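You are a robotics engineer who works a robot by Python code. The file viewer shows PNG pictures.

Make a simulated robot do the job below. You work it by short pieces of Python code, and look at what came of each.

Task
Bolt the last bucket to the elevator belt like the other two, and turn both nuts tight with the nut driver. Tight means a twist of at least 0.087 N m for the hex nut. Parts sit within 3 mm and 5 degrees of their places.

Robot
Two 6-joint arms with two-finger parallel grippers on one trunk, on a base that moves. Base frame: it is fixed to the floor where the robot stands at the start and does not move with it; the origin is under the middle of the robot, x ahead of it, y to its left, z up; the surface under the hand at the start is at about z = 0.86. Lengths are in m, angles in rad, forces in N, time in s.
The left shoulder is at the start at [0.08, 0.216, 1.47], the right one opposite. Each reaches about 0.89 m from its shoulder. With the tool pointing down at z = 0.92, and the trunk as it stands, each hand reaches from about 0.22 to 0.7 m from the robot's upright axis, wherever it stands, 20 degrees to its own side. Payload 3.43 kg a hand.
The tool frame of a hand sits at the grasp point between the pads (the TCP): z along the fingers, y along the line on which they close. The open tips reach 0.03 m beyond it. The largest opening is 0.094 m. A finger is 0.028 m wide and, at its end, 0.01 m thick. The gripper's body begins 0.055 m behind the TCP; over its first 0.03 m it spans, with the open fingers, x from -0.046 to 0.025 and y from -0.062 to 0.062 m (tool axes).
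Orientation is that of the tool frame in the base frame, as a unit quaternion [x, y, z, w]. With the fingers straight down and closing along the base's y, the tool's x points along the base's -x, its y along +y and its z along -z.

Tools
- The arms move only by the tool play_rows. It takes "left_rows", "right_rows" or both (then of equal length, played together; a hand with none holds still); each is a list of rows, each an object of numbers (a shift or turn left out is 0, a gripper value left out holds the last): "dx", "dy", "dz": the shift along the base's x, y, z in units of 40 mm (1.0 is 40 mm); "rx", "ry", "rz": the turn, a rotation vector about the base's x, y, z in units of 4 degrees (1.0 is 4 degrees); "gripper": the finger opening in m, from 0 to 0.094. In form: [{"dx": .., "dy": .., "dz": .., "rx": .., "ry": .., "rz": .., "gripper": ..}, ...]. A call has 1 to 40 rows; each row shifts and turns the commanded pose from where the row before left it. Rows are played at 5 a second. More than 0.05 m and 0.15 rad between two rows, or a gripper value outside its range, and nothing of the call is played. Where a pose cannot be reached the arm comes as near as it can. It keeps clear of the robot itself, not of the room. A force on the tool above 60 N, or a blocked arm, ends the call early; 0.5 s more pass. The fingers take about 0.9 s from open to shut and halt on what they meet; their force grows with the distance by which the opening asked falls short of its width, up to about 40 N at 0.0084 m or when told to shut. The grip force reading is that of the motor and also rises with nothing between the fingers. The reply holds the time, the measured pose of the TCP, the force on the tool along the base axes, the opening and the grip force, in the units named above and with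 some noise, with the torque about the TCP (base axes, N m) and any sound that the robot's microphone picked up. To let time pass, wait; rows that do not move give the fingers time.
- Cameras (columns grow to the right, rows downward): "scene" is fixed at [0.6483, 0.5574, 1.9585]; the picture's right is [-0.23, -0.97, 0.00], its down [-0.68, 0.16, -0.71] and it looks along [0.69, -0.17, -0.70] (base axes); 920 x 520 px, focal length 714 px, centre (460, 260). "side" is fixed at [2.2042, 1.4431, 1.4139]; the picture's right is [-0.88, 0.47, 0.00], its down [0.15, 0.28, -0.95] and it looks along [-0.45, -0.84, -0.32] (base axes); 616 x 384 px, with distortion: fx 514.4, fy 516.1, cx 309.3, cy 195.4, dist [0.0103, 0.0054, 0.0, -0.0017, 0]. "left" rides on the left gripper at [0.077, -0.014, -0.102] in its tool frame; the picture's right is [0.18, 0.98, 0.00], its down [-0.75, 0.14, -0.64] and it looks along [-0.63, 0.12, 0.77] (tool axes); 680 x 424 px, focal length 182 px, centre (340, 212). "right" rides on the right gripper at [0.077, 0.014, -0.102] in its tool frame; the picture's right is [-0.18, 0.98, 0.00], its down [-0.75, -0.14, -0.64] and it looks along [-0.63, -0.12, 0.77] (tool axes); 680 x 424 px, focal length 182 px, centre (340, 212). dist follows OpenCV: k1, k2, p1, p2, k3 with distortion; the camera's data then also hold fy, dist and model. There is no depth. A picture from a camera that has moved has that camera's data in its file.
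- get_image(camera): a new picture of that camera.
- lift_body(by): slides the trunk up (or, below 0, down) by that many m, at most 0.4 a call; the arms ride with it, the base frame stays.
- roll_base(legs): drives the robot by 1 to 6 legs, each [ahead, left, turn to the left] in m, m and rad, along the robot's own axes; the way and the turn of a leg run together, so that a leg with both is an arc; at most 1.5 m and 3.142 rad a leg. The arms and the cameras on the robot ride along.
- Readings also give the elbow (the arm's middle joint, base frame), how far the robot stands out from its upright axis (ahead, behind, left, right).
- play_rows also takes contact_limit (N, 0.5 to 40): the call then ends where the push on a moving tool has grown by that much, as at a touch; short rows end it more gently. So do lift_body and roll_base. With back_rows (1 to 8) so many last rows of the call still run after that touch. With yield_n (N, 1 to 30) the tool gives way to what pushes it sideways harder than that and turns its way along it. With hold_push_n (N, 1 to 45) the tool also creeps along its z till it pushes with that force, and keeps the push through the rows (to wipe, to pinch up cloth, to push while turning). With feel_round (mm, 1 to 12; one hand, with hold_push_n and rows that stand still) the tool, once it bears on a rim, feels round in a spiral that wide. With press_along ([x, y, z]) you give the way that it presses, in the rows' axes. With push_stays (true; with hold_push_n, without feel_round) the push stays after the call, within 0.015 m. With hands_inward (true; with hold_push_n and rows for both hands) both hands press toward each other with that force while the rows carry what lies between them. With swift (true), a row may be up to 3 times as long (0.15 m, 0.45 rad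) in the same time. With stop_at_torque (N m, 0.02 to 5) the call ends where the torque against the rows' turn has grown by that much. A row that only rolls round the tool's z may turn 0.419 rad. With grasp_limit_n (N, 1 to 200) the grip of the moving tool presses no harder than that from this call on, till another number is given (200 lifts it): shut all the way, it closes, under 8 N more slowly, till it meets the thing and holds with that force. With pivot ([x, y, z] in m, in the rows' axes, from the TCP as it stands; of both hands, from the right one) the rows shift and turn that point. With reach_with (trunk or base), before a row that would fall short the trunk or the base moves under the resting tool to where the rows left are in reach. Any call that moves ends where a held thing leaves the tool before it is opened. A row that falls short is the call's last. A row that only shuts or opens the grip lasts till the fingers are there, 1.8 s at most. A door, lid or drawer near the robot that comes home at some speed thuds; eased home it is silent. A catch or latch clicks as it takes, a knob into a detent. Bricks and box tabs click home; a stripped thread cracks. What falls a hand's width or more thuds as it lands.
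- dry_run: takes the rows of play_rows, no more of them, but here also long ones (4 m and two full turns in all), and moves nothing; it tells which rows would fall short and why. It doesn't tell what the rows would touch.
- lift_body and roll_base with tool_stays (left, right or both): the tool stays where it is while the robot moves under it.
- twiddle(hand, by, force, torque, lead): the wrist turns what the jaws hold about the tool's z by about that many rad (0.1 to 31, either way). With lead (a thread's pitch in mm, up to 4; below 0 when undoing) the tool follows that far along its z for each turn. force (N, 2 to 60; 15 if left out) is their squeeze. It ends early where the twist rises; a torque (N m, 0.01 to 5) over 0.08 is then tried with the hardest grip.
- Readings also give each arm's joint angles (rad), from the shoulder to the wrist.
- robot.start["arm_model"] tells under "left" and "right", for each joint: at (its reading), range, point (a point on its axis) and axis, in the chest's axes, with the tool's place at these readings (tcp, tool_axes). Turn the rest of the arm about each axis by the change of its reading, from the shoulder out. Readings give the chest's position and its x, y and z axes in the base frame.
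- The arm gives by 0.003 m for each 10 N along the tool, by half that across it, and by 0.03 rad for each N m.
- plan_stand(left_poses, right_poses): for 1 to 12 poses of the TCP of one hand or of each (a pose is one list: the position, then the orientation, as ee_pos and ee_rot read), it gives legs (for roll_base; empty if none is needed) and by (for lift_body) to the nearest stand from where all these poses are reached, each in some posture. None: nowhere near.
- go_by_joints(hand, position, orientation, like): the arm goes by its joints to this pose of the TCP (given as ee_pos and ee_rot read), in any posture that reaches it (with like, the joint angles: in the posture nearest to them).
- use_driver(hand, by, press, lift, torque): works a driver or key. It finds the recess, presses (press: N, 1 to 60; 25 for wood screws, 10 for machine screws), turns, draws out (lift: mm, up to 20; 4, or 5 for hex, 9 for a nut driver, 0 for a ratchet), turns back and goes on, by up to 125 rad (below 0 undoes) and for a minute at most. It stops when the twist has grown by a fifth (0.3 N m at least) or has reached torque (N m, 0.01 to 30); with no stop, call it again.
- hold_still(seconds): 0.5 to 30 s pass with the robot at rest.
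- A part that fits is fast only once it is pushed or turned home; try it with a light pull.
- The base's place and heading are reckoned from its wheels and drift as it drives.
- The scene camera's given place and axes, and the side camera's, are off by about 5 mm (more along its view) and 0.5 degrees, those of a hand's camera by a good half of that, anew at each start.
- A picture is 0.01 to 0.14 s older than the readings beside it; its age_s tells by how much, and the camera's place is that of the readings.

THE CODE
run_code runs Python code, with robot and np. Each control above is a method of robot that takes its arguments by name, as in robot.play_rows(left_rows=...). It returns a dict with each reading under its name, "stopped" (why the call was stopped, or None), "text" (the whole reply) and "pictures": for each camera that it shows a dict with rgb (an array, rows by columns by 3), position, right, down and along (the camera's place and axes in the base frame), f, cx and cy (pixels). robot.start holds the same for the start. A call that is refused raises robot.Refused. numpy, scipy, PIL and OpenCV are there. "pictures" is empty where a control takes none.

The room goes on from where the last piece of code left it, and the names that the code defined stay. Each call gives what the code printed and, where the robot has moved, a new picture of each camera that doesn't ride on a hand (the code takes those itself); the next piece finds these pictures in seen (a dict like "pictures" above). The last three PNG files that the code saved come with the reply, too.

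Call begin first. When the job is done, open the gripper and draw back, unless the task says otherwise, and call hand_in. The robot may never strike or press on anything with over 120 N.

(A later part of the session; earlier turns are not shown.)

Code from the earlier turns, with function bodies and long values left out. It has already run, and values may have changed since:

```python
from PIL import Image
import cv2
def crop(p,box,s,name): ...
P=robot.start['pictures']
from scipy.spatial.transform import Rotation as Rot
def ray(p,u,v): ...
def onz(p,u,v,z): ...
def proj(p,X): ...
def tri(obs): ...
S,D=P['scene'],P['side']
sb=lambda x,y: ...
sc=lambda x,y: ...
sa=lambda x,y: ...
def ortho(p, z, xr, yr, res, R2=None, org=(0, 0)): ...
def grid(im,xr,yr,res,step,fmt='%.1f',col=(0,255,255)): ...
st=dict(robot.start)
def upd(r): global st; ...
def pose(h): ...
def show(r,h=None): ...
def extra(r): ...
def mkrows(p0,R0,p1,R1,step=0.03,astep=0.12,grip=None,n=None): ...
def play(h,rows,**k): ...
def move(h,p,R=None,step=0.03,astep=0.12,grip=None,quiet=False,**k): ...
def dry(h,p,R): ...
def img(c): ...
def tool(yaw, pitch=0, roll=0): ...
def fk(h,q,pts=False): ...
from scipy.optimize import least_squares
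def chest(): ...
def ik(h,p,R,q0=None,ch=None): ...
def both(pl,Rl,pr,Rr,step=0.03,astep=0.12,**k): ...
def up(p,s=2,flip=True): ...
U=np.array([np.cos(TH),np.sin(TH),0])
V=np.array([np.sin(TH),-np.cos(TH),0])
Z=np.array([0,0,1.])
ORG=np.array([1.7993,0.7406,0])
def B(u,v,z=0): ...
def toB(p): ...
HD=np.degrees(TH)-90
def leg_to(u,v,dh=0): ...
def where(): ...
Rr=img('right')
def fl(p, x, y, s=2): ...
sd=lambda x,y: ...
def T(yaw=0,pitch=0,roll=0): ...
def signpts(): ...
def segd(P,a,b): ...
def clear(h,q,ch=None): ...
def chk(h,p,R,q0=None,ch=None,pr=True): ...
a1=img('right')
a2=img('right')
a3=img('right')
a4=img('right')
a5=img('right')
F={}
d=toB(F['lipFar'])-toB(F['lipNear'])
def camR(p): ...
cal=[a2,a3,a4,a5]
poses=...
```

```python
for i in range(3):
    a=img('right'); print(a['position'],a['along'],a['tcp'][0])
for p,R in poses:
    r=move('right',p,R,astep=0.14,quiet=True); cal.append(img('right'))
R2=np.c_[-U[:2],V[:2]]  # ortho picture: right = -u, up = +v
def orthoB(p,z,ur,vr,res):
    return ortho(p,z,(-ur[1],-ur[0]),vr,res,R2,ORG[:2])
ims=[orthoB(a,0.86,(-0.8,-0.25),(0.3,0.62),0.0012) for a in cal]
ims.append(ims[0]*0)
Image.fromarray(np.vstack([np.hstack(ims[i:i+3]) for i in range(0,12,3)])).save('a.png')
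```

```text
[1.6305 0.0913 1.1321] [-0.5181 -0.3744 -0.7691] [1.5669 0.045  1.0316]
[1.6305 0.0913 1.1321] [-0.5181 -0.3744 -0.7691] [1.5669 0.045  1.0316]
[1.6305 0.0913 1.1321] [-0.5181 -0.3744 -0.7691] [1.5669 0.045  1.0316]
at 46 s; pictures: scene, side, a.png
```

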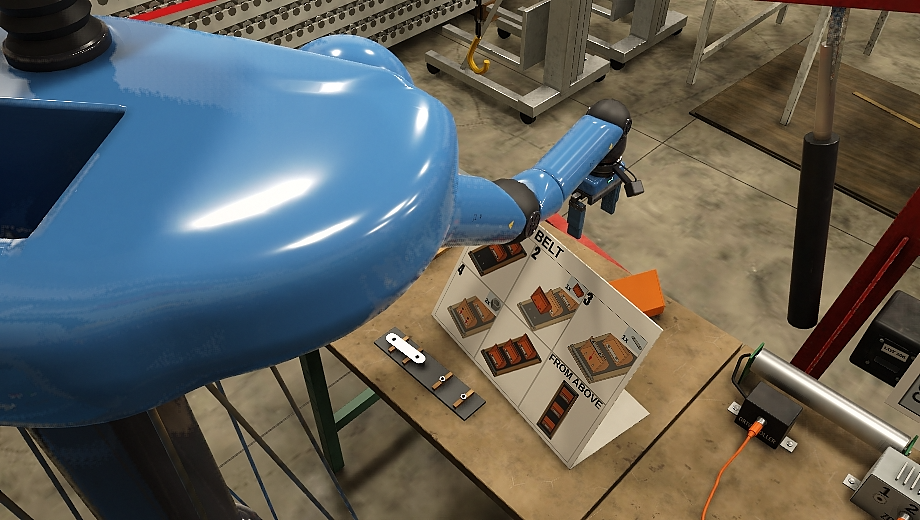

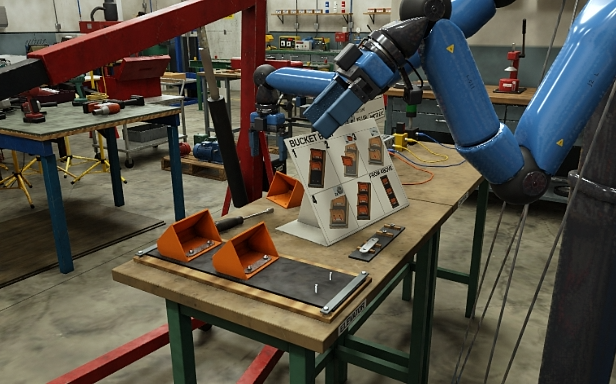

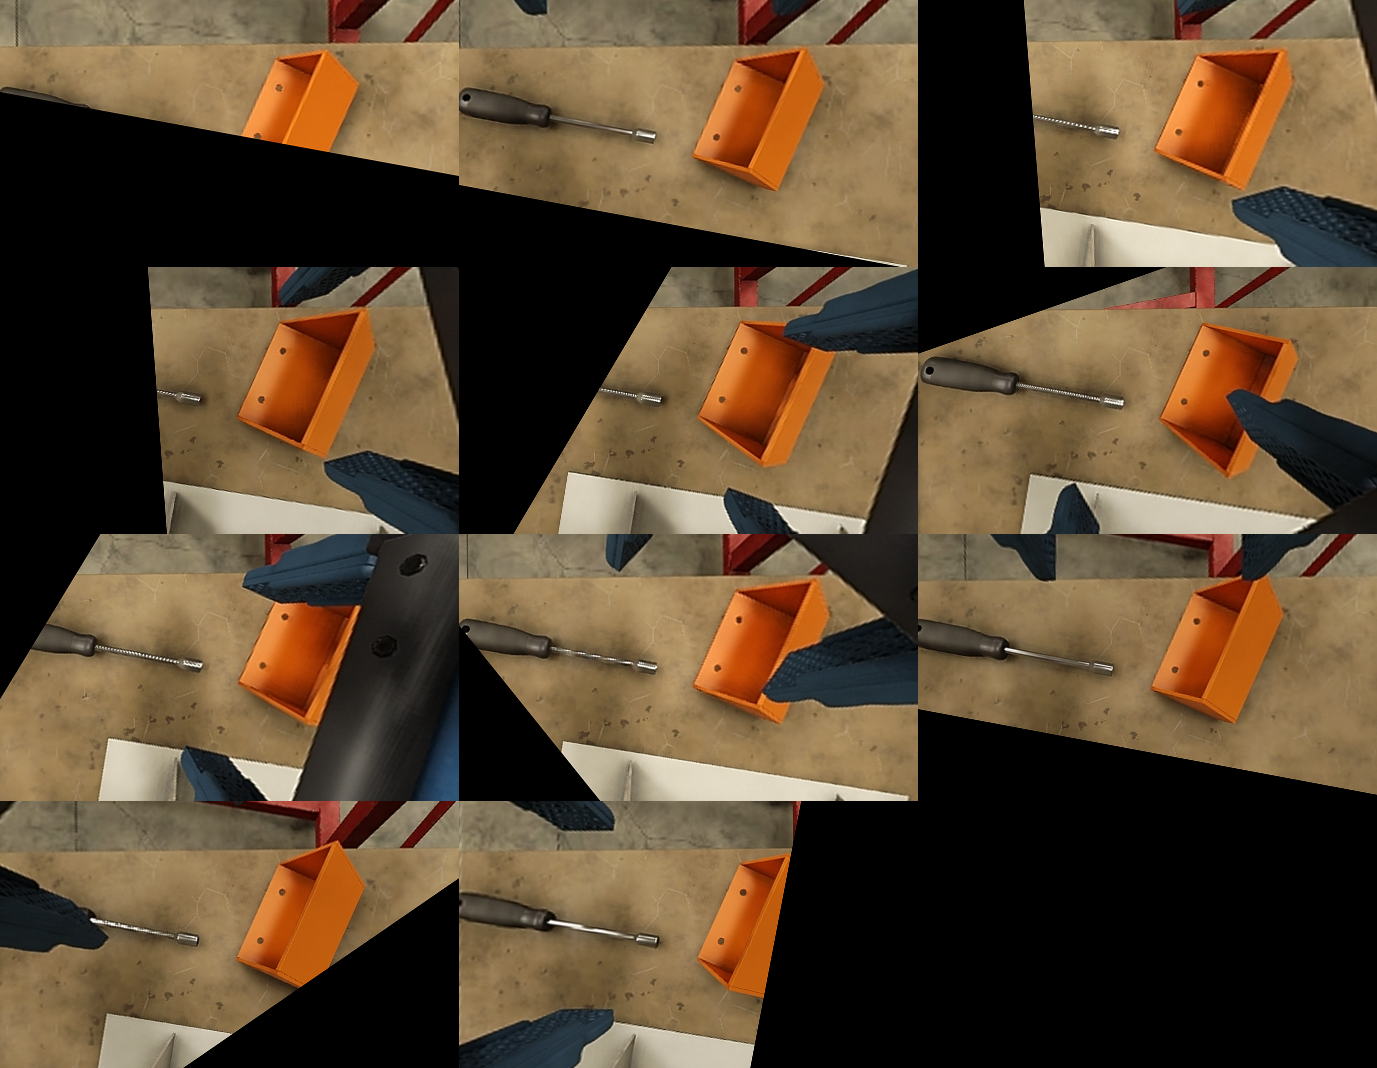

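```python
def tablemask(im):
    hsv=cv2.cvtColor(cv2.GaussianBlur(im,(0,0),1.5),cv2.COLOR_RGB2HSV)
    m=(hsv[...,0]>=14)&(hsv[...,0]<=24)&(hsv[...,1]>88)&(hsv[...,1]<160)&(hsv[...,2]>60)
    m=cv2.morphologyEx(m.astype(np.uint8),cv2.MORPH_CLOSE,np.ones((7,7)))
    return m
def hp(im,s1=1.0,s2=6):
    g=np.log(cv2.cvtColor(im,cv2.COLOR_RGB2GRAY).astype(np.float32)+5); return cv2.GaussianBlur(g,(0,0),s1)-cv2.GaussianBlur(g,(0,0),s2)
def subpk(c):
    _,mx,_,(x,y)=cv2.minMaxLoc(c)
    if not(0<x<c.shape[1]-1 and 0<y<c.shape[0]-1): return None
    dx=0.5*(c[y,x-1]-c[y,x+1])/(c[y,x-1]-2*c[y,x]+c[y,x+1]); dy=0.5*(c[y-1,x]-c[y+1,x])/(c[y-1,x]-2*c[y,x]+c[y+1,x])
    return x+dx,y+dy,mx
def corr(p,c):
    q=dict(p); R=camR(p); q['position']=p['position']+R@c[:3]; R=R@Rot.from_rotvec(c[3:6]).as_matrix()
    q['right'],q['down'],q['along']=R.T; return q
def matches(views,c,z,ur,vr,res=0.001,hw=16,sr=12,thr=0.75,maskf=tablemask,s1=1.0):
    vs=[corr(a,c) for a in views]; ims=[orthoB(a,z,ur,vr,res) for a in vs]
    H=[hp(i,s1) for i in ims]; M=[cv2.erode(maskf(i),np.ones((2*hw+9,2*hw+9)),borderValue=0) for i in ims]
    W=lambda x,y:B(ur[1]-x*res,vr[1]-y*res,z); out=[]
    for i in range(len(vs)):
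      for j in range(i+1,len(vs)):
        for y in range(hw+sr,H[0].shape[0]-hw-sr,hw):
          for x in range(hw+sr,H[0].shape[1]-hw-sr,hw):
            if not(M[i][y,x] and M[j][y,x]): continue
            t=H[i][y-hw:y+hw+1,x-hw:x+hw+1]
            gx,gy=np.gradient(t); ev=np.linalg.eigvalsh(np.cov(gx.ravel(),gy.ravel()))
            if ev[0]<0.3*ev[1]: continue
            s=subpk(cv2.matchTemplate(H[j][y-hw-sr:y+hw+sr+1,x-hw-sr:x+hw+sr+1],t,cv2.TM_CCOEFF_NORMED))
            if s and s[2]>thr: out.append((i,j,*proj(vs[i],W(x,y))[0],*proj(vs[j],W(x+s[0]-sr,y+s[1]-sr))[0]))
    return np.array(out)
def backz(p,uv,z):
    d=p['along']+np.outer((uv[:,0]-p['cx'])/p['f'],p['right'])+np.outer((uv[:,1]-p['cy'])/p['f'],p['down'])
    return p['position']+d*((z-p['position'][2])/d[:,2])[:,None]
def resid(x,views,m):
    vs=[corr(a,x) for a in views]; A=np.zeros((len(m),3));Bq=A.copy()
    for i,v in enumerate(vs):
        k=m[:,0]==i; A[k]=backz(v,m[k,2:4],x[6]); k=m[:,1]==i; Bq[k]=backz(v,m[k,4:6],x[6])
    return (A-Bq)[:,:2]*1000
x=np.r_[np.zeros(6),0.86]
for it in range(2):
    m=matches(cal,x,x[6],(-0.9,-0.22),(0.3,0.6))
    s=least_squares(lambda x:np.r_[resid(x,cal,m).ravel(),x[:3]/0.003,x[3:6]/0.006],x,loss='soft_l1',f_scale=0.5,x_scale=0.001); x=s.x
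    rr=resid(x,cal,m); print(len(m),x,'median res',np.median(np.linalg.norm(rr,axis=1)))
print('sd',np.sqrt(np.diag(np.linalg.inv(s.jac.T@s.jac))))
for i in range(len(cal)):
    e=np.r_[rr[m[:,0]==i],-rr[m[:,1]==i]]; print(i,len(e),np.median(e,0) if len(e) else '')
CAL={'right':x.copy(),'left':np.zeros(7)}
print('offset in tool frame',cal[0]['tcp'][1].inv().as_matrix()@camR(cal[0])@x[:3])
```

```text
3319 [-0.0045  0.003  -0.0037 -0.0056 -0.0017 -0.0001  0.8653] median res 1.0925204220264464
3489 [-0.0045  0.003  -0.0037 -0.0056 -0.0017 -0.0001  0.8653] median res 1.0820685081292438
sd [0.0001 0.0001 0.0002 0.0004 0.0004 0.0003 0.0003]
0 425 [-0.0356 -0.2121]
1 925 [-0.0723  0.8675]
2 630 [-0.1537  0.1488]
3 420 [-0.8697  0.0697]
4 420 [0.3777 0.1146]
5 766 [-0.4443  0.4081]
6 636 [ 0.1574 -0.5817]
7 678 [-0.0179 -0.2021]
8 820 [ 1.2021 -0.02  ]
9 634 [-1.9186 -0.4635]
10 624 [ 0.5198 -0.2877]
offset in tool frame [ 0.0009 -0.0044 -0.0048]
at 46 s; pictures: none, as the robot has not moved
```

```python
tt=[];cc=[];ii=[]
for i in range(10):
    r=upd(robot.hold_still(seconds=0.5)); a=img('right'); ii.append(a)
    tt.append(np.r_[r['right_ee_pos'],r['right_ee_rot'],r['chest position']]);cc.append(np.r_[a['position'],a['along'],a['tcp'][0]])
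print(np.array(tt)); print(np.array(cc)); print(np.std(tt,0),np.std(cc,0))
g=[cv2.cvtColor(a['rgb'],cv2.COLOR_RGB2GRAY).astype(np.float32)[:128,200:456] for a in [cal[-1]]+ii]
print([np.round(cv2.phaseCorrelate(g[-1],k)[0],2) for k in g])
```

```text
[[ 1.6199  0.0782  1.0591 -0.27    0.963   0.001  -0.003   1.2191  0.7667  1.5018]
 [ 1.6199  0.0781  1.0591 -0.27    0.963   0.001  -0.003   1.2191  0.7667  1.5018]
 [ 1.6199  0.0781  1.0591 -0.27    0.963   0.001  -0.003   1.2191  0.7667  1.5018]
 [ 1.6199  0.0781  1.0591 -0.27    0.963   0.001  -0.003   1.2191  0.7667  1.5018]
 [ 1.6199  0.0781  1.0591 -0.27    0.963   0.001  -0.003   1.2191  0.7667  1.5018]
 [ 1.6199  0.0781  1.0591 -0.27    0.963   0.001  -0.003   1.2191  0.7667  1.5018]
 [ 1.6199  0.0781  1.0591 -0.27    0.963   0.001  -0.003   1.2191  0.7667  1.5018]
 [ 1.6199  0.0781  1.0591 -0.27    0.963   0.001  -0.003   1.2191  0.7667  1.5018]
 [ 1.6199  0.0781  1.0591 -0.27    0.963   0.001  -0.003   1.2191  0.7667  1.5018]
 [ 1.6199  0.0781  1.0591 -0.27    0.963   0.001  -0.003   1.2191  0.7667  1.5018]]
[[ 1.5477  0.0488  1.1614  0.5974  0.2264 -0.7693  1.6199  0.0782  1.0591]
 [ 1.5474  0.0501  1.16    0.5974  0.2269 -0.7692  1.6199  0.0781  1.0591]
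 [ 1.5474  0.0501  1.16    0.5974  0.227  -0.7691  1.6199  0.0781  1.0591]
 [ 1.5474  0.0501  1.16    0.5974  0.227  -0.7691  1.6199  0.0781  1.0591]
 [ 1.5474  0.0501  1.16    0.5975  0.227  -0.7691  1.6199  0.0781  1.0591]
 [ 1.5474  0.0501  1.16    0.5974  0.227  -0.7692  1.6199  0.0781  1.0591]
 [ 1.5474  0.0501  1.16    0.5974  0.227  -0.7691  1.6199  0.0781  1.0591]
 [ 1.5474  0.0501  1.16    0.5974  0.227  -0.7692  1.6199  0.0781  1.0591]
 [ 1.5474  0.0501  1.16    0.5974  0.227  -0.7691  1.6199  0.0781  1.0591]
 [ 1.5474  0.0501  1.16    0.5974  0.227  -0.7691  1.6199  0.0781  1.0591]]
[0. 0. 0. 0. 0. 0. 0. 0. 0. 0.] [0.0001 0.0004 0.0004 0.     0.0002 0.0001 0.     0.     0.    ]
[array([-0.04, -0.02]), array([ 0.01, -0.06]), array([ 0.02, -0.02]), array([-0.01, -0.  ]), array([-0.02,  0.  ]), array([ 0.  , -0.01]), array([-0.02, -0.01]), array([-0.,  0.]), array([ 0., -0.]), array([-0.  , -0.01]), array([0., 0.])]
at 51 s; pictures: scene, side
```

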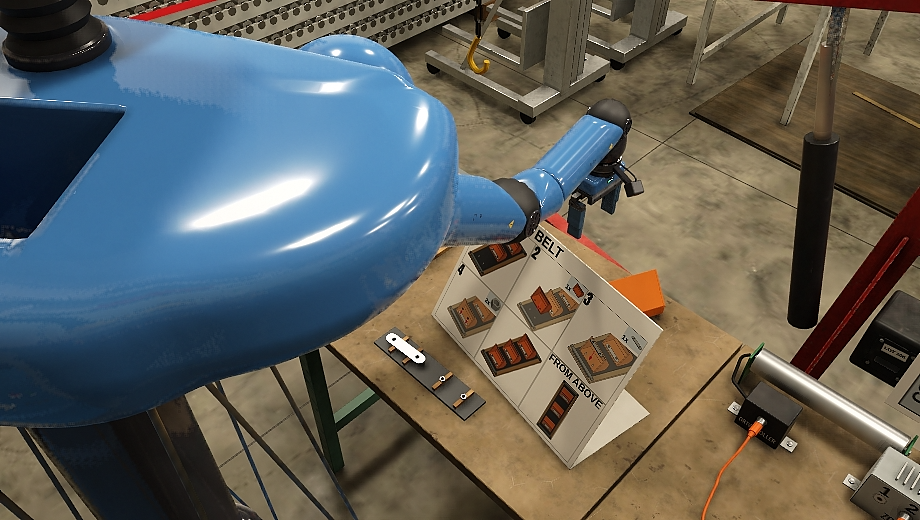

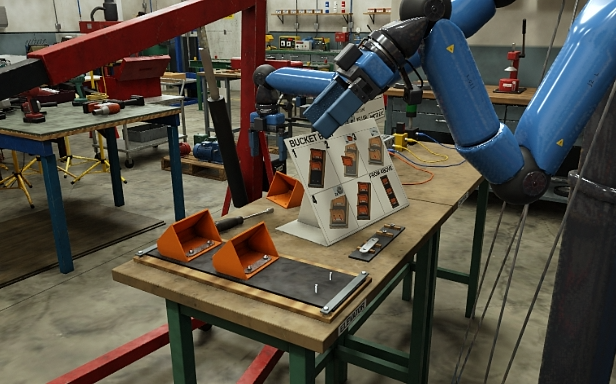

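```python
def mount(views):
    t=np.mean([a['tcp'][1].inv().apply(a['position']-a['tcp'][0]) for a in views],0)
    R=Rot.concatenate([a['tcp'][1].inv()*Rot.from_matrix(camR(a)) for a in views]).mean(); return t,R
MN={'right':mount(cal+[a1,Rr,P['right']]+ii[:2])}
print(MN['right'][0],MN['right'][1].as_matrix().T) if 0 else None
```

```text
Traceback (most recent call last):
  File "code17", line 5, in <module>
    MN={'right':mount(cal+[a1,Rr,P['right']]+ii[:2])}
                ~~~~~^^^^^^^^^^^^^^^^^^^^^^^^^^^^^^^
  File "code17", line 3, in mount
    t=np.mean([a['tcp'][1].inv().apply(a['position']-a['tcp'][0]) for a in views],0)
               ~^^^^^^^
KeyError: 'tcp'
at 51 s; pictures: none, as the robot has not moved
```

```python
MN={'right':mount(cal+[a1,Rr]+ii[:2])}
print(MN['right'][0],MN['right'][1].as_matrix().T)
tl,Rl=MN['right']; Mi=np.diag([1,-1,1.]); 
MN['left']=(Mi@tl,Rot.from_matrix(Mi@Rl.as_matrix()@np.diag([-1,1,1.]))); print(MN['left'][0],MN['left'][1].as_matrix().T)
def fuse(a,h='right',w=0.5):
    p,R=a['tcp']; t,Rm=MN[h]; q=dict(a)
    q['position']=w*(p+R.apply(t))+(1-w)*a['position']
    Rf=Rot.concatenate([R*Rm,Rot.from_matrix(camR(a))]).mean([w+1e-9,1-w+1e-9]).as_matrix()
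    q['right'],q['down'],q['along']=Rf.T; q['h']=h; return q
for w in (0,0.3,0.5,0.7,1):
    cf=[fuse(a,w=w) for a in cal]
    s=least_squares(lambda x:np.r_[resid(x,cf,m).ravel(),x[:3]/0.003,x[3:6]/0.006],x,loss='soft_l1',f_scale=0.5,x_scale=0.001)
    print(w,s.x,np.median(np.linalg.norm(resid(s.x,cf,m),axis=1)),MN['right'][1].apply(s.x[:3]))
```

```text
[ 0.0774  0.0147 -0.1014] [[-0.1845  0.9828  0.0006]
 [-0.7534 -0.1411 -0.6422]
 [-0.6311 -0.1189  0.7665]]
[ 0.0774 -0.0147 -0.1014] [[ 0.1845  0.9828 -0.0006]
 [-0.7534  0.1411 -0.6422]
 [-0.6311  0.1189  0.7665]]
0 [-0.0045  0.003  -0.0037 -0.0057 -0.0017 -0.0002  0.8653] 1.083326299353261 [ 0.0009 -0.0044 -0.0047]
0.3 [-0.0049  0.0033 -0.0037 -0.0039 -0.0006 -0.0002  0.8635] 0.8205576066636597 [ 0.0008 -0.0048 -0.0049]
0.5 [-0.005   0.0035 -0.0037 -0.0026 -0.0003 -0.      0.8624] 0.7654425126989499 [ 0.0006 -0.0049 -0.0051]
0.7 [-0.005   0.0037 -0.0037 -0.0012 -0.0004  0.0004  0.8611] 0.7319934598339612 [ 0.0005 -0.005  -0.0052]
1 [-0.0051  0.0038 -0.0034  0.0008 -0.0006  0.0013  0.8592] 0.9687402968292635 [ 0.0002 -0.0052 -0.005 ]
at 51 s; pictures: none, as the robot has not moved
```

```python
CAL['right']=np.array([-0.005,0.0036,-0.0037,-0.0018,-0.0003,0.0002,0.8617])
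def fix(a,h='right'): return corr(fuse(a,h,0.55),CAL[h])
def cam(h='right'): return fix(img(h),h)
c2,c3,c4,c5=[fix(a) for a in (a2,a3,a4,a5)]
F={}
for n,o in dict(holeFar=[fl(c2,732,743),fl(c3,781.5,582.5),fl(c4,641,520.5),fl(c5,618.5,542)],holeNear=[fl(c2,722,841),fl(c3,778,656),fl(c4,702,553),fl(c5,693,583)],
  backFar=[fl(c2,719,700),fl(c3,767,549),fl(c4,605,522),fl(c5,573,544)],backNear=[fl(c3,754,696),fl(c4,727,590),fl(c5,724,631)],
  lipFar=[fl(c2,771,678),fl(c3,836,523),fl(c4,618,434),fl(c5,584,435)],lipNear=[fl(c3,840,698),fl(c4,761,503),fl(c5,768,521)],
  botNear=[fl(c3,892,729),fl(c4,774,483),fl(c5,781,493)],botFar=[fl(c2,826,714),fl(c3,875,558),fl(c4,652,428),fl(c5,633,429)],
  drvtip=[fl(c3,697,675),fl(c4,699,648),fl(c5,687,717)],signTR=[fl(c4,1010,124),fl(c5,1097,17)]).items():
    X,e=tri(o); F[n]=X; print(n,toB(X),e)
for a,b in(('holeFar','holeNear'),('backFar','backNear'),('lipFar','lipNear')):
    d=toB(F[a])-toB(F[b]); print(np.linalg.norm(d),np.degrees(np.arctan2(d[0],d[1])))
im=np.vstack([grid(orthoB(fix(cal[i]),0.872,(-0.7,-0.22),(0.39,0.58),0.0004),(0.22,0.7),(0.39,0.58),0.0004,0.02,'%.2f') for i in (1,5)]); Image.fromarray(im).save('a.png')
```

```text
holeFar [-0.5902  0.515   0.8651] [0.0005, 0.0008, 0.0001, 0.0007]
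holeNear [-0.5645  0.4566  0.8641] [0.0001, 0.0005, 0.0002, 0.0007]
backFar [-0.5871  0.55    0.8637] [0.0004, 0.0004, 0.0011, 0.0005]
backNear [-0.537   0.4336  0.8553] [0.0013, 0.0004, 0.0011]
lipFar [-0.6266  0.5327  0.9499] [0.0006, 0.0004, 0.0006, 0.0011]
lipNear [-0.5741  0.4186  0.9491] [0.0008, 0.0019, 0.0015]
botNear [-0.6221  0.395   0.8978] [0.0004, 0.0009, 0.0013]
botFar [-0.6782  0.5135  0.8945] [0.0015, 0.0018, 0.0011, 0.0014]
drvtip [-0.4903  0.4562  0.8675] [0.0006, 0.0005, 0.0008]
signTR [-0.7876  0.2609  1.1268] [0.0003, 0.0003]
0.06376882653657957 -23.71081850223059
0.12699050286753322 -23.287909785561904
0.12554169257694517 -24.70678526927478
at 51 s; pictures: a.png
```

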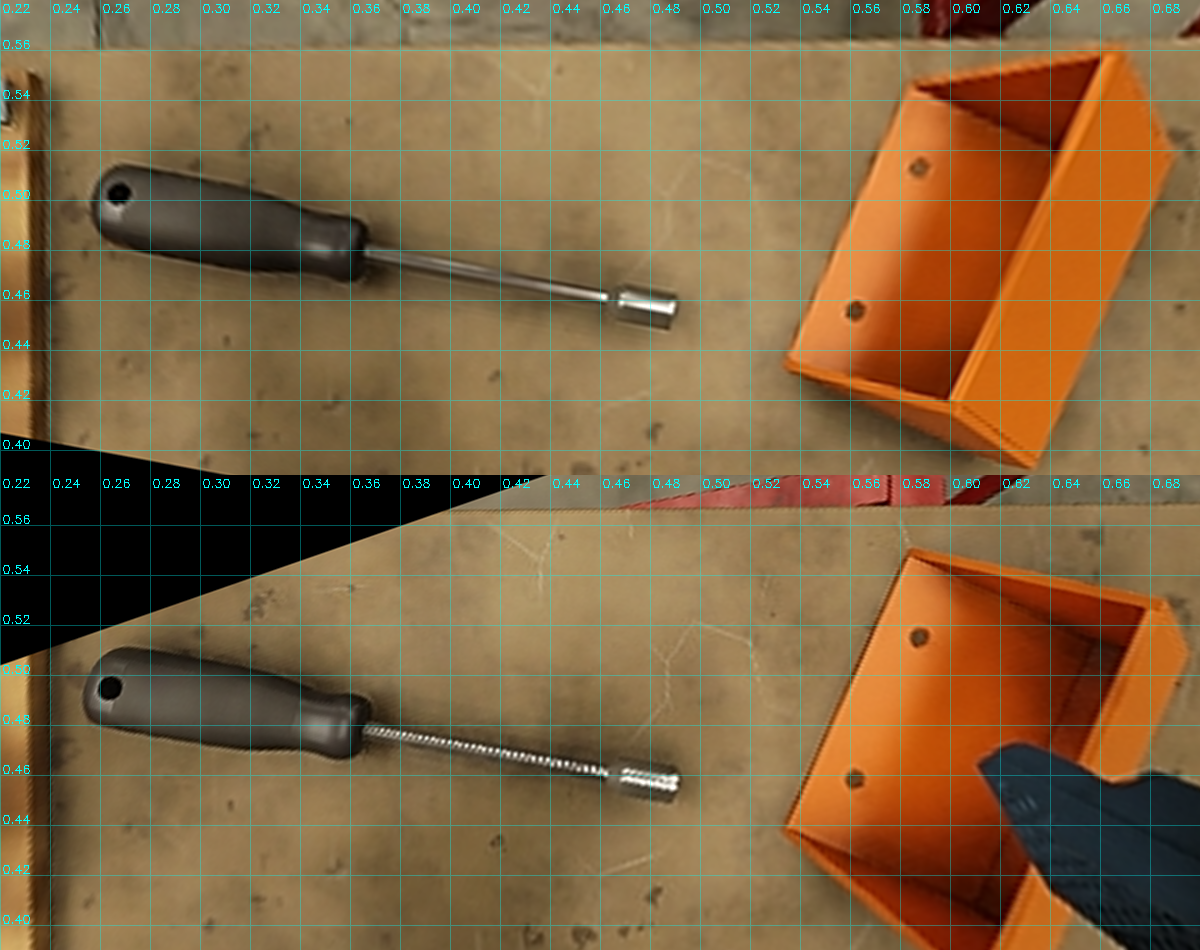

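```python
OFF=np.array([0.018,0.0,0])
hm=(F['holeFar']+F['holeNear'])/2; wv=F['holeFar']-F['holeNear']; wv[2]=0; wv/=np.linalg.norm(wv); dv=np.cross(wv,Z)
print(toB(ORG+wv),toB(ORG+dv))
G=hm+0.0615*wv+0.006*dv; G[2]=0.905
yawG=np.degrees(np.arctan2(dv[1],dv[0]))-HD; print(toB(G),yawG)
def stand(u,v,hd,z=1.5018): return B(u,v,z),Rot.from_euler('z',HD+hd,degrees=True)
for hd in (55,70):
  for u in (-0.45,-0.58,-0.7):
    for v in (-0.27,-0.25,-0.23):
        ch=stand(u,v,hd); q,e,mg,c=chk('right',G,T(yawG),[1,0.7,0,0.6,0,-1.3,2],ch,pr=False)
        print(hd,u,v,q,round(e,4),round(mg,2),round(c['fore'],3),round(c['upper'],3))
```

```text
[-0.4021  0.9156  0.    ] [-0.9156 -0.4021  0.    ]
[-0.6076  0.5397  0.905 ] -113.71081850223061
55 -0.45 -0.27 [ 1.1271  0.875   0.      0.2179 -0.0003 -1.0226  1.8174] 0.0224 0.18 0.063 0.117
55 -0.45 -0.25 [ 1.1329  0.866   0.      0.2179 -0.0003 -1.0528  1.8117] 0.0098 0.18 0.07 0.11
55 -0.45 -0.23 [ 1.1391  0.7614  0.      0.4184 -0.0003 -1.1798  1.8054] 0.0 0.38 0.053 0.082
55 -0.58 -0.27 [ 0.9074  0.8716  0.      0.2179 -0.0003 -1.0341  2.0371] 0.0176 0.18 0.068 0.113
55 -0.58 -0.25 [ 0.9055  0.8623  0.      0.2179 -0.0003 -1.0647  2.039 ] 0.0049 0.18 0.075 0.107
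55 -0.58 -0.23 [ 0.9036  0.6881  0.      0.5604 -0.0002 -1.2487  2.0409] 0.0 0.53 0.04 0.064
55 -0.7 -0.27 [ 0.7085  0.8796  0.      0.2179 -0.0002 -1.0061  2.236 ] 0.0294 0.18 0.069 0.115
55 -0.7 -0.25 [ 0.7     0.871   0.      0.2179 -0.0002 -1.0357  2.2445] 0.0169 0.18 0.076 0.11
55 -0.7 -0.23 [ 0.691   0.862   0.      0.2179 -0.0002 -1.0653  2.2535] 0.0046 0.18 0.083 0.107
70 -0.45 -0.27 [ 1.4888  0.8775  0.      0.2179 -0.0003 -1.0142  1.7175] 0.0259 0.18 0.062 0.119
70 -0.45 -0.25 [ 1.4979  0.8689  0.      0.2178 -0.0003 -1.0438  1.7085] 0.0135 0.18 0.068 0.112
70 -0.45 -0.23 [ 1.5076  0.8598  0.      0.2178 -0.0003 -1.0732  1.6988] 0.0014 0.18 0.075 0.106
70 -0.58 -0.27 [ 1.2711  0.8682  0.      0.2179 -0.0003 -1.0458  1.9352] 0.0127 0.18 0.069 0.111
70 -0.58 -0.25 [ 1.2729  0.8586  0.      0.2179 -0.0003 -1.0764  1.9335] 0.0001 0.18 0.076 0.106
70 -0.58 -0.23 [ 1.2748  0.6376  0.      0.6547 -0.0003 -1.2924  1.9315] 0.0 0.59 0.028 0.056
70 -0.7 -0.27 [ 1.0655  0.8711  0.      0.2178 -0.0003 -1.0359  2.1408] 0.0168 0.18 0.072 0.111
70 -0.7 -0.25 [ 1.06    0.8618  0.      0.2179 -0.0003 -1.0662  2.1463] 0.0043 0.18 0.079 0.107
70 -0.7 -0.23 [ 1.0541  0.6827  0.      0.5707 -0.0003 -1.2536  2.1522] 0.0 0.54 0.042 0.06
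at 51 s; pictures: none, as the robot has not moved
```

```python
r=move('right',B(-0.56,0.49,1.13),T(-10,0),astep=0.14,quiet=True)
r=move('right',B(-0.585,0.50,1.13),T(yawG,0),astep=0.14,grip=0.04)
r=upd(robot.roll_base(legs=[[0,0,float(np.radians(HD+62)-st['robot x, y, heading'][2])]],tool_stays='right')); show(r,'right'); extra(r); where()
r=upd(robot.roll_base(legs=[leg_to(-0.60,-0.27)],tool_stays='right')); show(r,'right'); extra(r); where()
print(toB(pose('right')[0]),toB(st['right_elbow']),clear('right',st['right_joint angles']))
a=cam(); Image.fromarray(up(a)).save('a.png'); crop(img('side'),(200,0,616,384),3,'b.png')
```

```text
t 56.8 stopped None
  right [1.5656 0.0081 1.1309] [ 0.998  0.071 -0.001  0.   ] F [-0.8, -0.5, 0.2] T [0.01, 0.02, 0.01] op 0.0403 gf 0.0 q [0.67, 0.916, 0.0, 0.848, -0.002, -1.766, 2.002]
  >> right joints allow a turn about the tool's z of: [0.873, -4.887]
t 60.4 stopped None
  right [1.5652 0.0084 1.1311] [0.997 0.072 0.003 0.004] F [0.3, 0.3, -0.5] T [-0.02, 0.02, -0.02] op 0.0403 gf 0.0 q [1.201, 0.81, 0.0, 1.058, 0.002, -1.859, 1.859]
robot uv [-0.479  -0.3237] rel heading 61.72 chest z 1.5018 [-0.833, 0.007]
t 64.2 stopped None
  right [1.5631 0.0088 1.1301] [0.997 0.073 0.003 0.004] F [-0.6, -0.2, 0.1] T [0.02, -0.02, 0.01] op 0.0403 gf 0.2 q [0.991, 0.632, 0.0, 1.386, 0.0, -2.011, 2.066]
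robot uv [-0.6013 -0.2726] rel heading 61.9 chest z 1.5023 [-0.833, 0.007]
[-0.5846  0.4995  1.1301] [-0.6138  0.1956  1.2315] {'upper': np.float64(0.07952016231939232), 'fore': np.float64(0.07907357486855161), 'hand': np.float64(0.14411706242425654), 'cam': np.float64(0.21148147678919846), 'tip': np.float64(0.13993123746474526)}
at 64 s; pictures: scene, side, a.png, b.png
```

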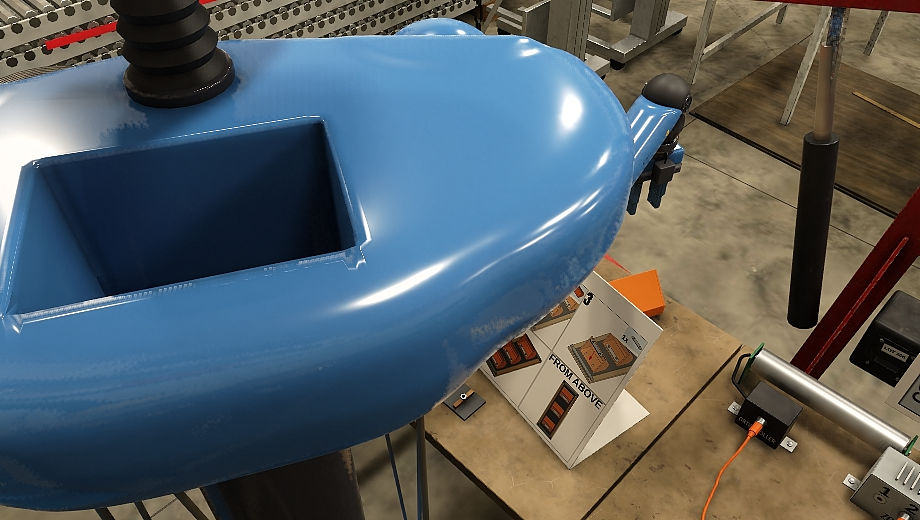

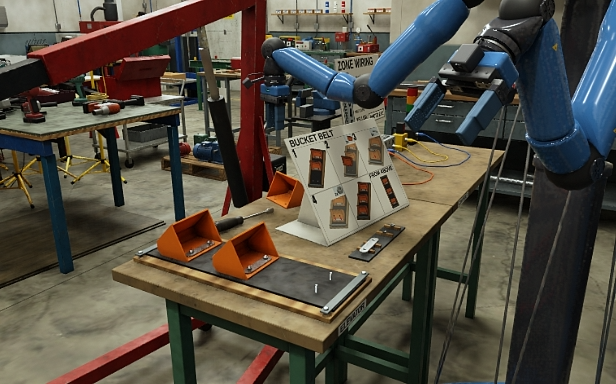

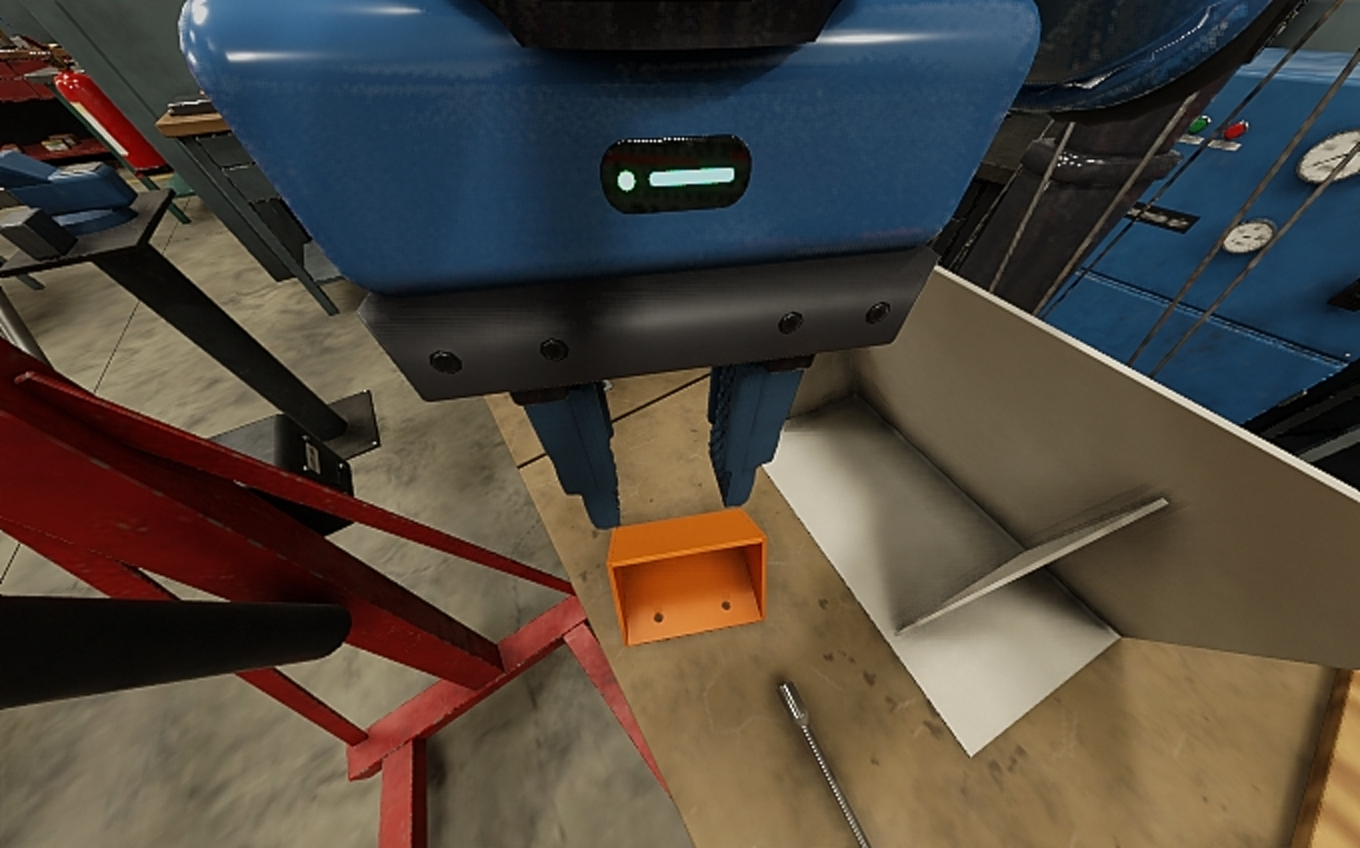

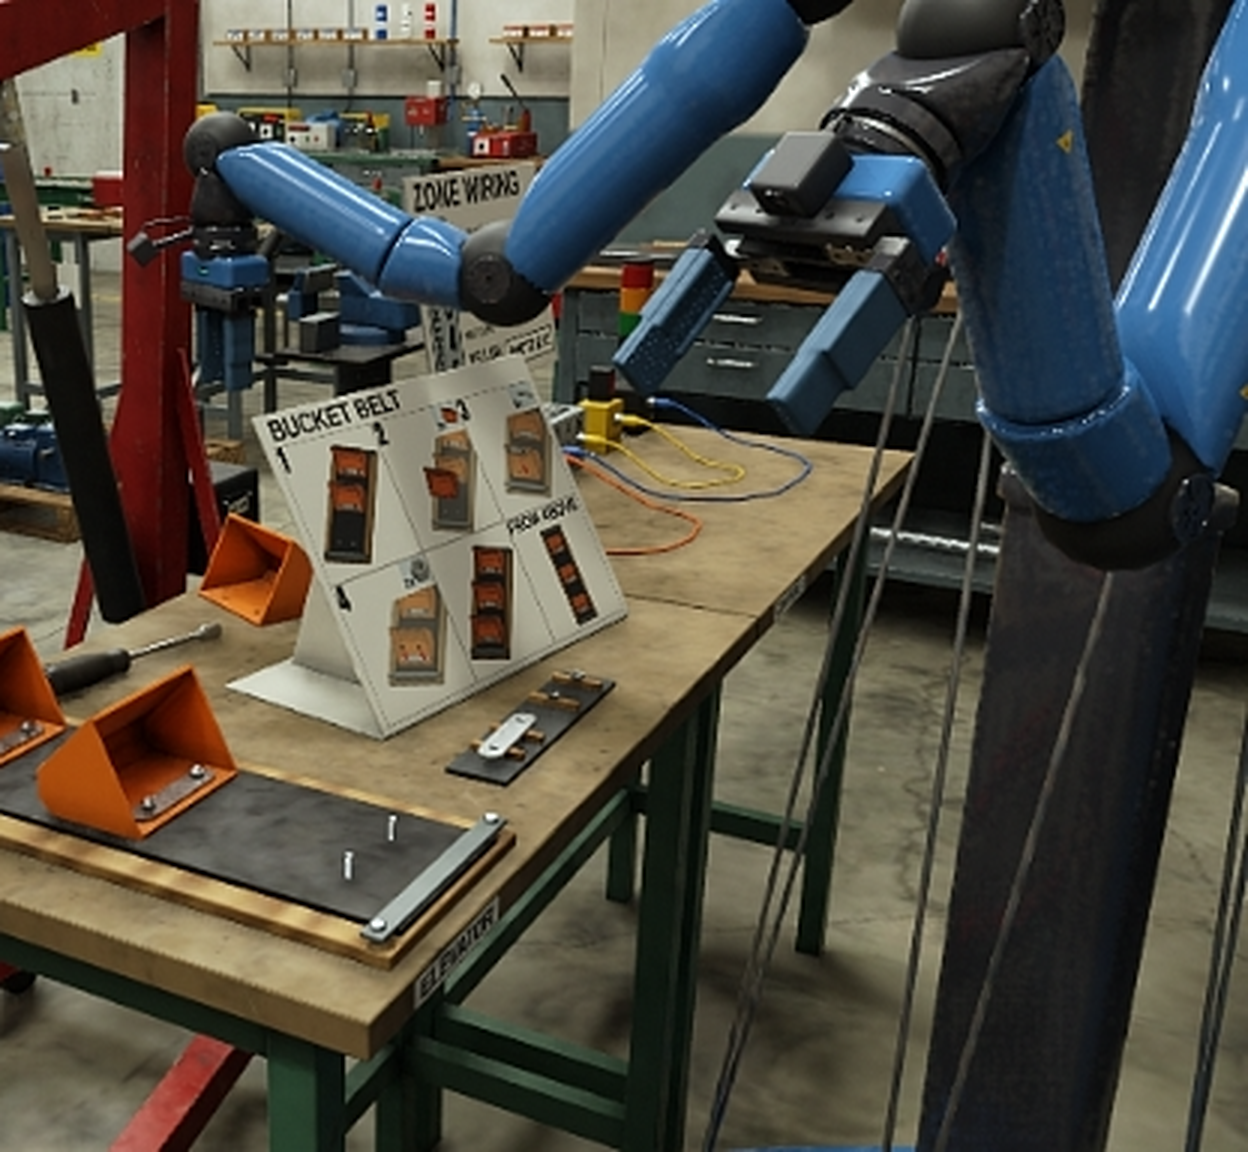

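```python
def plane(p,a,b):
    o,d1=ray(p,*a);o,d2=ray(p,*b);n=np.cross(d1,d2);return n/np.linalg.norm(n),o
sq=lambda x,y:(200+x/3,y/3)
for s1 in [((386,436),(408,518)),((417,425),(424,518))]:
  for s2 in [(sq(908,330),sq(790,820)),(sq(958,325),sq(810,800))]:
    n1,o1=plane(S,*s1);n2,o2=plane(D,*s2)
    print([toB(np.linalg.solve(np.array([n1,n2,Z]),[n1@o1,n2@o2,z])) for z in (0.3,0.82,1.2)])
def blob(p,u,v,r=4,dark=True):
    g=cv2.cvtColor(p['rgb'],cv2.COLOR_RGB2HSV)[...,2].astype(float)
    for _ in range(3):
        x0,y0=int(round(u-0.5)),int(round(v-0.5)); w=g[y0-r:y0+r+1,x0-r:x0+r+1]
        bg=np.median(np.r_[w[0],w[-1],w[:,0],w[:,-1]]); k=(bg-w) if dark else (w-bg); k=np.clip(k-0.25*k.max(),0,None)
        Y,X=np.mgrid[y0-r:y0+r+1,x0-r:x0+r+1]; u,v=(k*X).sum()/k.sum()+0.5,(k*Y).sum()/k.sum()+0.5
    return p,u,v
h1=onz(*blob(*fl(a,658,618)),0.8645);h2=onz(*blob(*fl(a,726,605)),0.8645);print(toB(h1),toB(h2),np.linalg.norm(h1-h2))
hm=(h1+h2)/2; wv=(h1-h2)/np.linalg.norm(h1-h2); dv=np.cross(wv,Z); G=hm+0.0615*wv+0.006*dv; G[2]=0.905
yawG=np.degrees(np.arctan2(dv[1],dv[0]))-HD; print(toB(G),yawG)
dry('right',G,T(yawG))
```

```text
[array([-0.5867, -0.0573,  0.3   ]), array([-0.6152, -0.1132,  0.82  ]), array([-0.636, -0.154,  1.2  ])]
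[array([-0.5651, -0.0459,  0.3   ]), array([-0.6385, -0.1255,  0.82  ]), array([-0.6922, -0.1838,  1.2   ])]
[array([-0.5918, -0.0565,  0.3   ]), array([-0.6548, -0.1071,  0.82  ]), array([-0.7009, -0.144 ,  1.2   ])]
[array([-0.5769, -0.0445,  0.3   ]), array([-0.6727, -0.1215,  0.82  ]), array([-0.7427, -0.1778,  1.2   ])]
[-0.593   0.5132  0.8645] [-0.5664  0.4552  0.8645] 0.06380785063474732
[-0.6108  0.5376  0.905 ] -114.66176343713101
right hand would fall short: row 5 (row 5: the arm is stretched; short by 0.028 m and 0.0 rad; the last pose is in reach with the trunk moved by -0.15 m; with reach_with the robot looks for a place from which the rows are in reach)
at 64 s; pictures: scene, side
```

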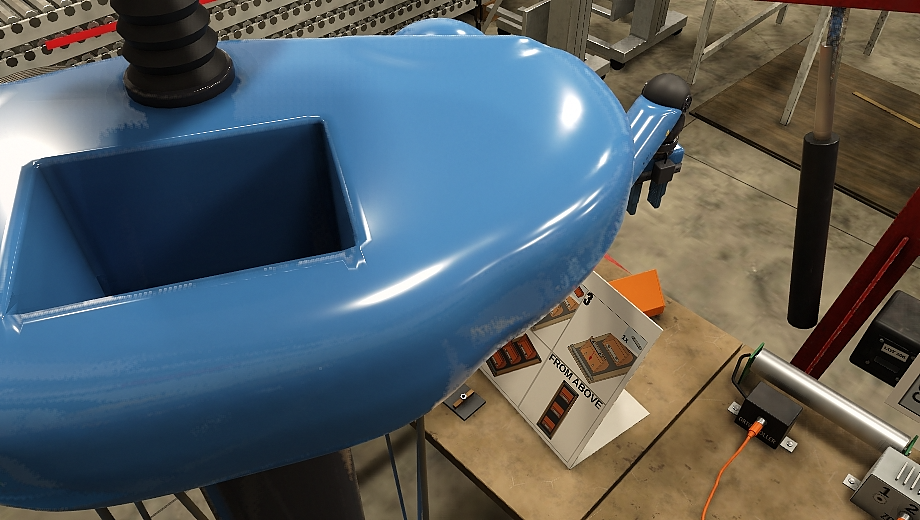

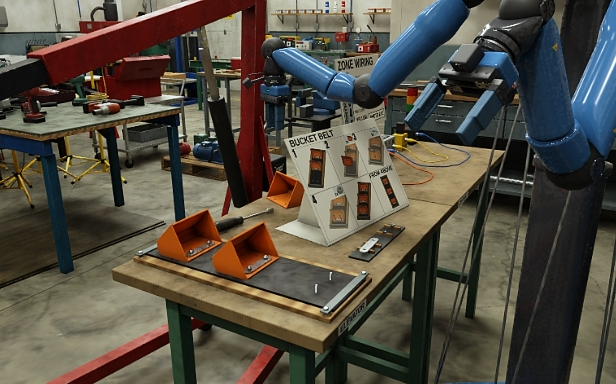

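```python
r=move('right',np.r_[G[:2],1.07],T(yawG),quiet=True)
r=upd(robot.roll_base(legs=[leg_to(-0.603,-0.235)],tool_stays='right')); show(r,'right'); extra(r); where()
for z in (1.07,1.0,0.95,0.905): chk('right',np.r_[G[:2],z],T(yawG))
dry('right',G,T(yawG))
a=cam(); uv=proj(a,np.array([h1,h2]))
h1=onz(*blob(a,*uv[0]),0.8645);h2=onz(*blob(a,*uv[1]),0.8645);print(toB(h1),toB(h2),np.linalg.norm(h1-h2))
Image.fromarray(up(a)).save('a.png')
```

```text
t 66.9 stopped None
  right [ 1.5614 -0.0391  1.0699] [0.998 0.061 0.    0.   ] F [0.5, -0.4, 0.6] T [0.0, 0.02, 0.0] op 0.0403 gf 0.0 q [1.038, 0.592, 0.0, 1.264, 0.0, -1.855, 2.044]
robot uv [-0.6038 -0.2374] rel heading 62.07 chest z 1.5008 [-0.833, 0.007]
[-0.6108  0.5376  1.07  ] [ 1.0376  0.5906  0.      1.2659  0.     -1.857   2.0452] err 0.0000 margin 0.15 {'upper': 0.053, 'fore': 0.053, 'hand': 0.178, 'cam': 0.237, 'tip': 0.183}
[-0.6108  0.5376  1.    ] [ 1.0376  0.575   0.      1.0729  0.     -1.6485  2.0452] err 0.0000 margin 0.36 {'upper': 0.053, 'fore': 0.037, 'hand': 0.178, 'cam': 0.234, 'tip': 0.192}
[-0.6108  0.5376  0.95  ] [ 1.0376  0.6003  0.      0.8712  0.     -1.4721  2.0452] err 0.0000 margin 0.54 {'upper': 0.054, 'fore': 0.029, 'hand': 0.178, 'cam': 0.234, 'tip': 0.21}
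[-0.6108  0.5376  0.905 ] [ 1.0376  0.681   0.      0.5763  0.     -1.2578  2.0452] err 0.0000 margin 0.54 {'upper': 0.062, 'fore': 0.037, 'hand': 0.178, 'cam': 0.239, 'tip': 0.232}
every row is in reach
[-0.5944  0.5142  0.8645] [-0.5681  0.4559  0.8645] 0.06397820610854263
at 67 s; pictures: scene, side, a.png
```

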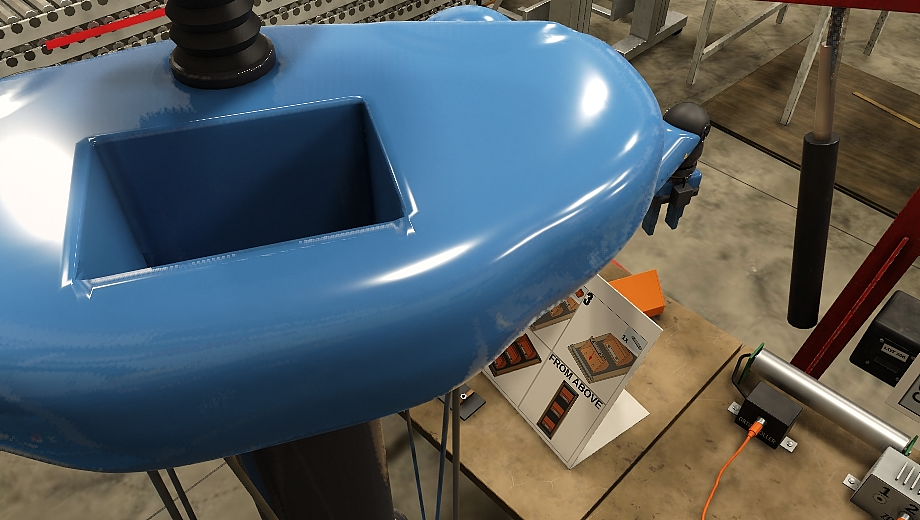

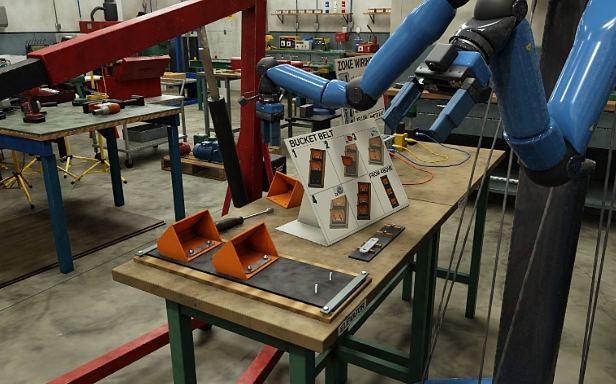

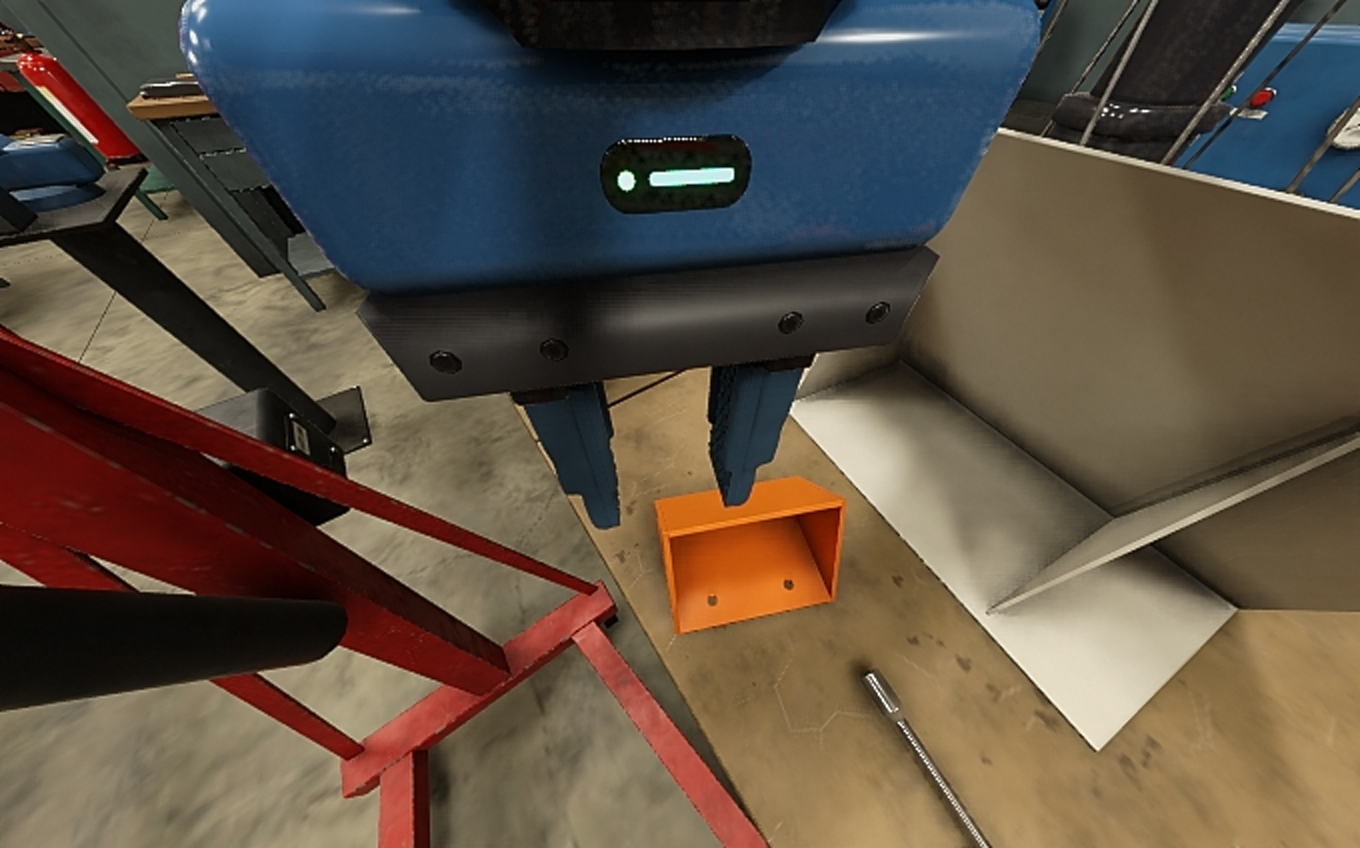

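```python
def toolcam(a,h='right'):
    q=dict(a); t,Rm=MN[h]; q['position']=t; q['right'],q['down'],q['along']=Rm.as_matrix().T
    return corr(q,CAL[h])
def onplane(p,u,v,ax,val):
    o,d=ray(p,u,v); return o+d*(val-o[ax])/d[ax]
tc=toolcam(a4); print(tc['position'])
im=Image.fromarray(up(a4,6)).crop((1150,950,2850,1700)); im.save('a.png')
def planeview(p,o,ex,ey,xr,yr,res):
    xs=np.arange(xr[0],xr[1],res); ys=np.arange(yr[1],yr[0],-res); X,Y=np.meshgrid(xs,ys)
    W=np.array(o)+X.ravel()[:,None]*ex+Y.ravel()[:,None]*ey
    uv=np.clip(proj(p,W),-100,5000)
    return cv2.remap(p['rgb'],(uv[:,0].reshape(X.shape)-0.5).astype(np.float32),(uv[:,1].reshape(X.shape)-0.5).astype(np.float32),cv2.INTER_CUBIC)
ims=[]
for yy in (0.0468,-0.0468):
    im=planeview(tc,[0,yy,0],np.array([1.,0,0]),np.array([0,0,-1.]),(-0.04,0.04),(-0.05,0.06),0.00015)
    im=(255*(im/255.)**0.6).astype(np.uint8)
    ims.append(grid(im,(-40,40),(-50,60),0.15,10,'%.0f'))
Image.fromarray(np.hstack(ims)).save('b.png')
```

```text
[ 0.078   0.0097 -0.1066]
at 67 s; pictures: a.png, b.png
```

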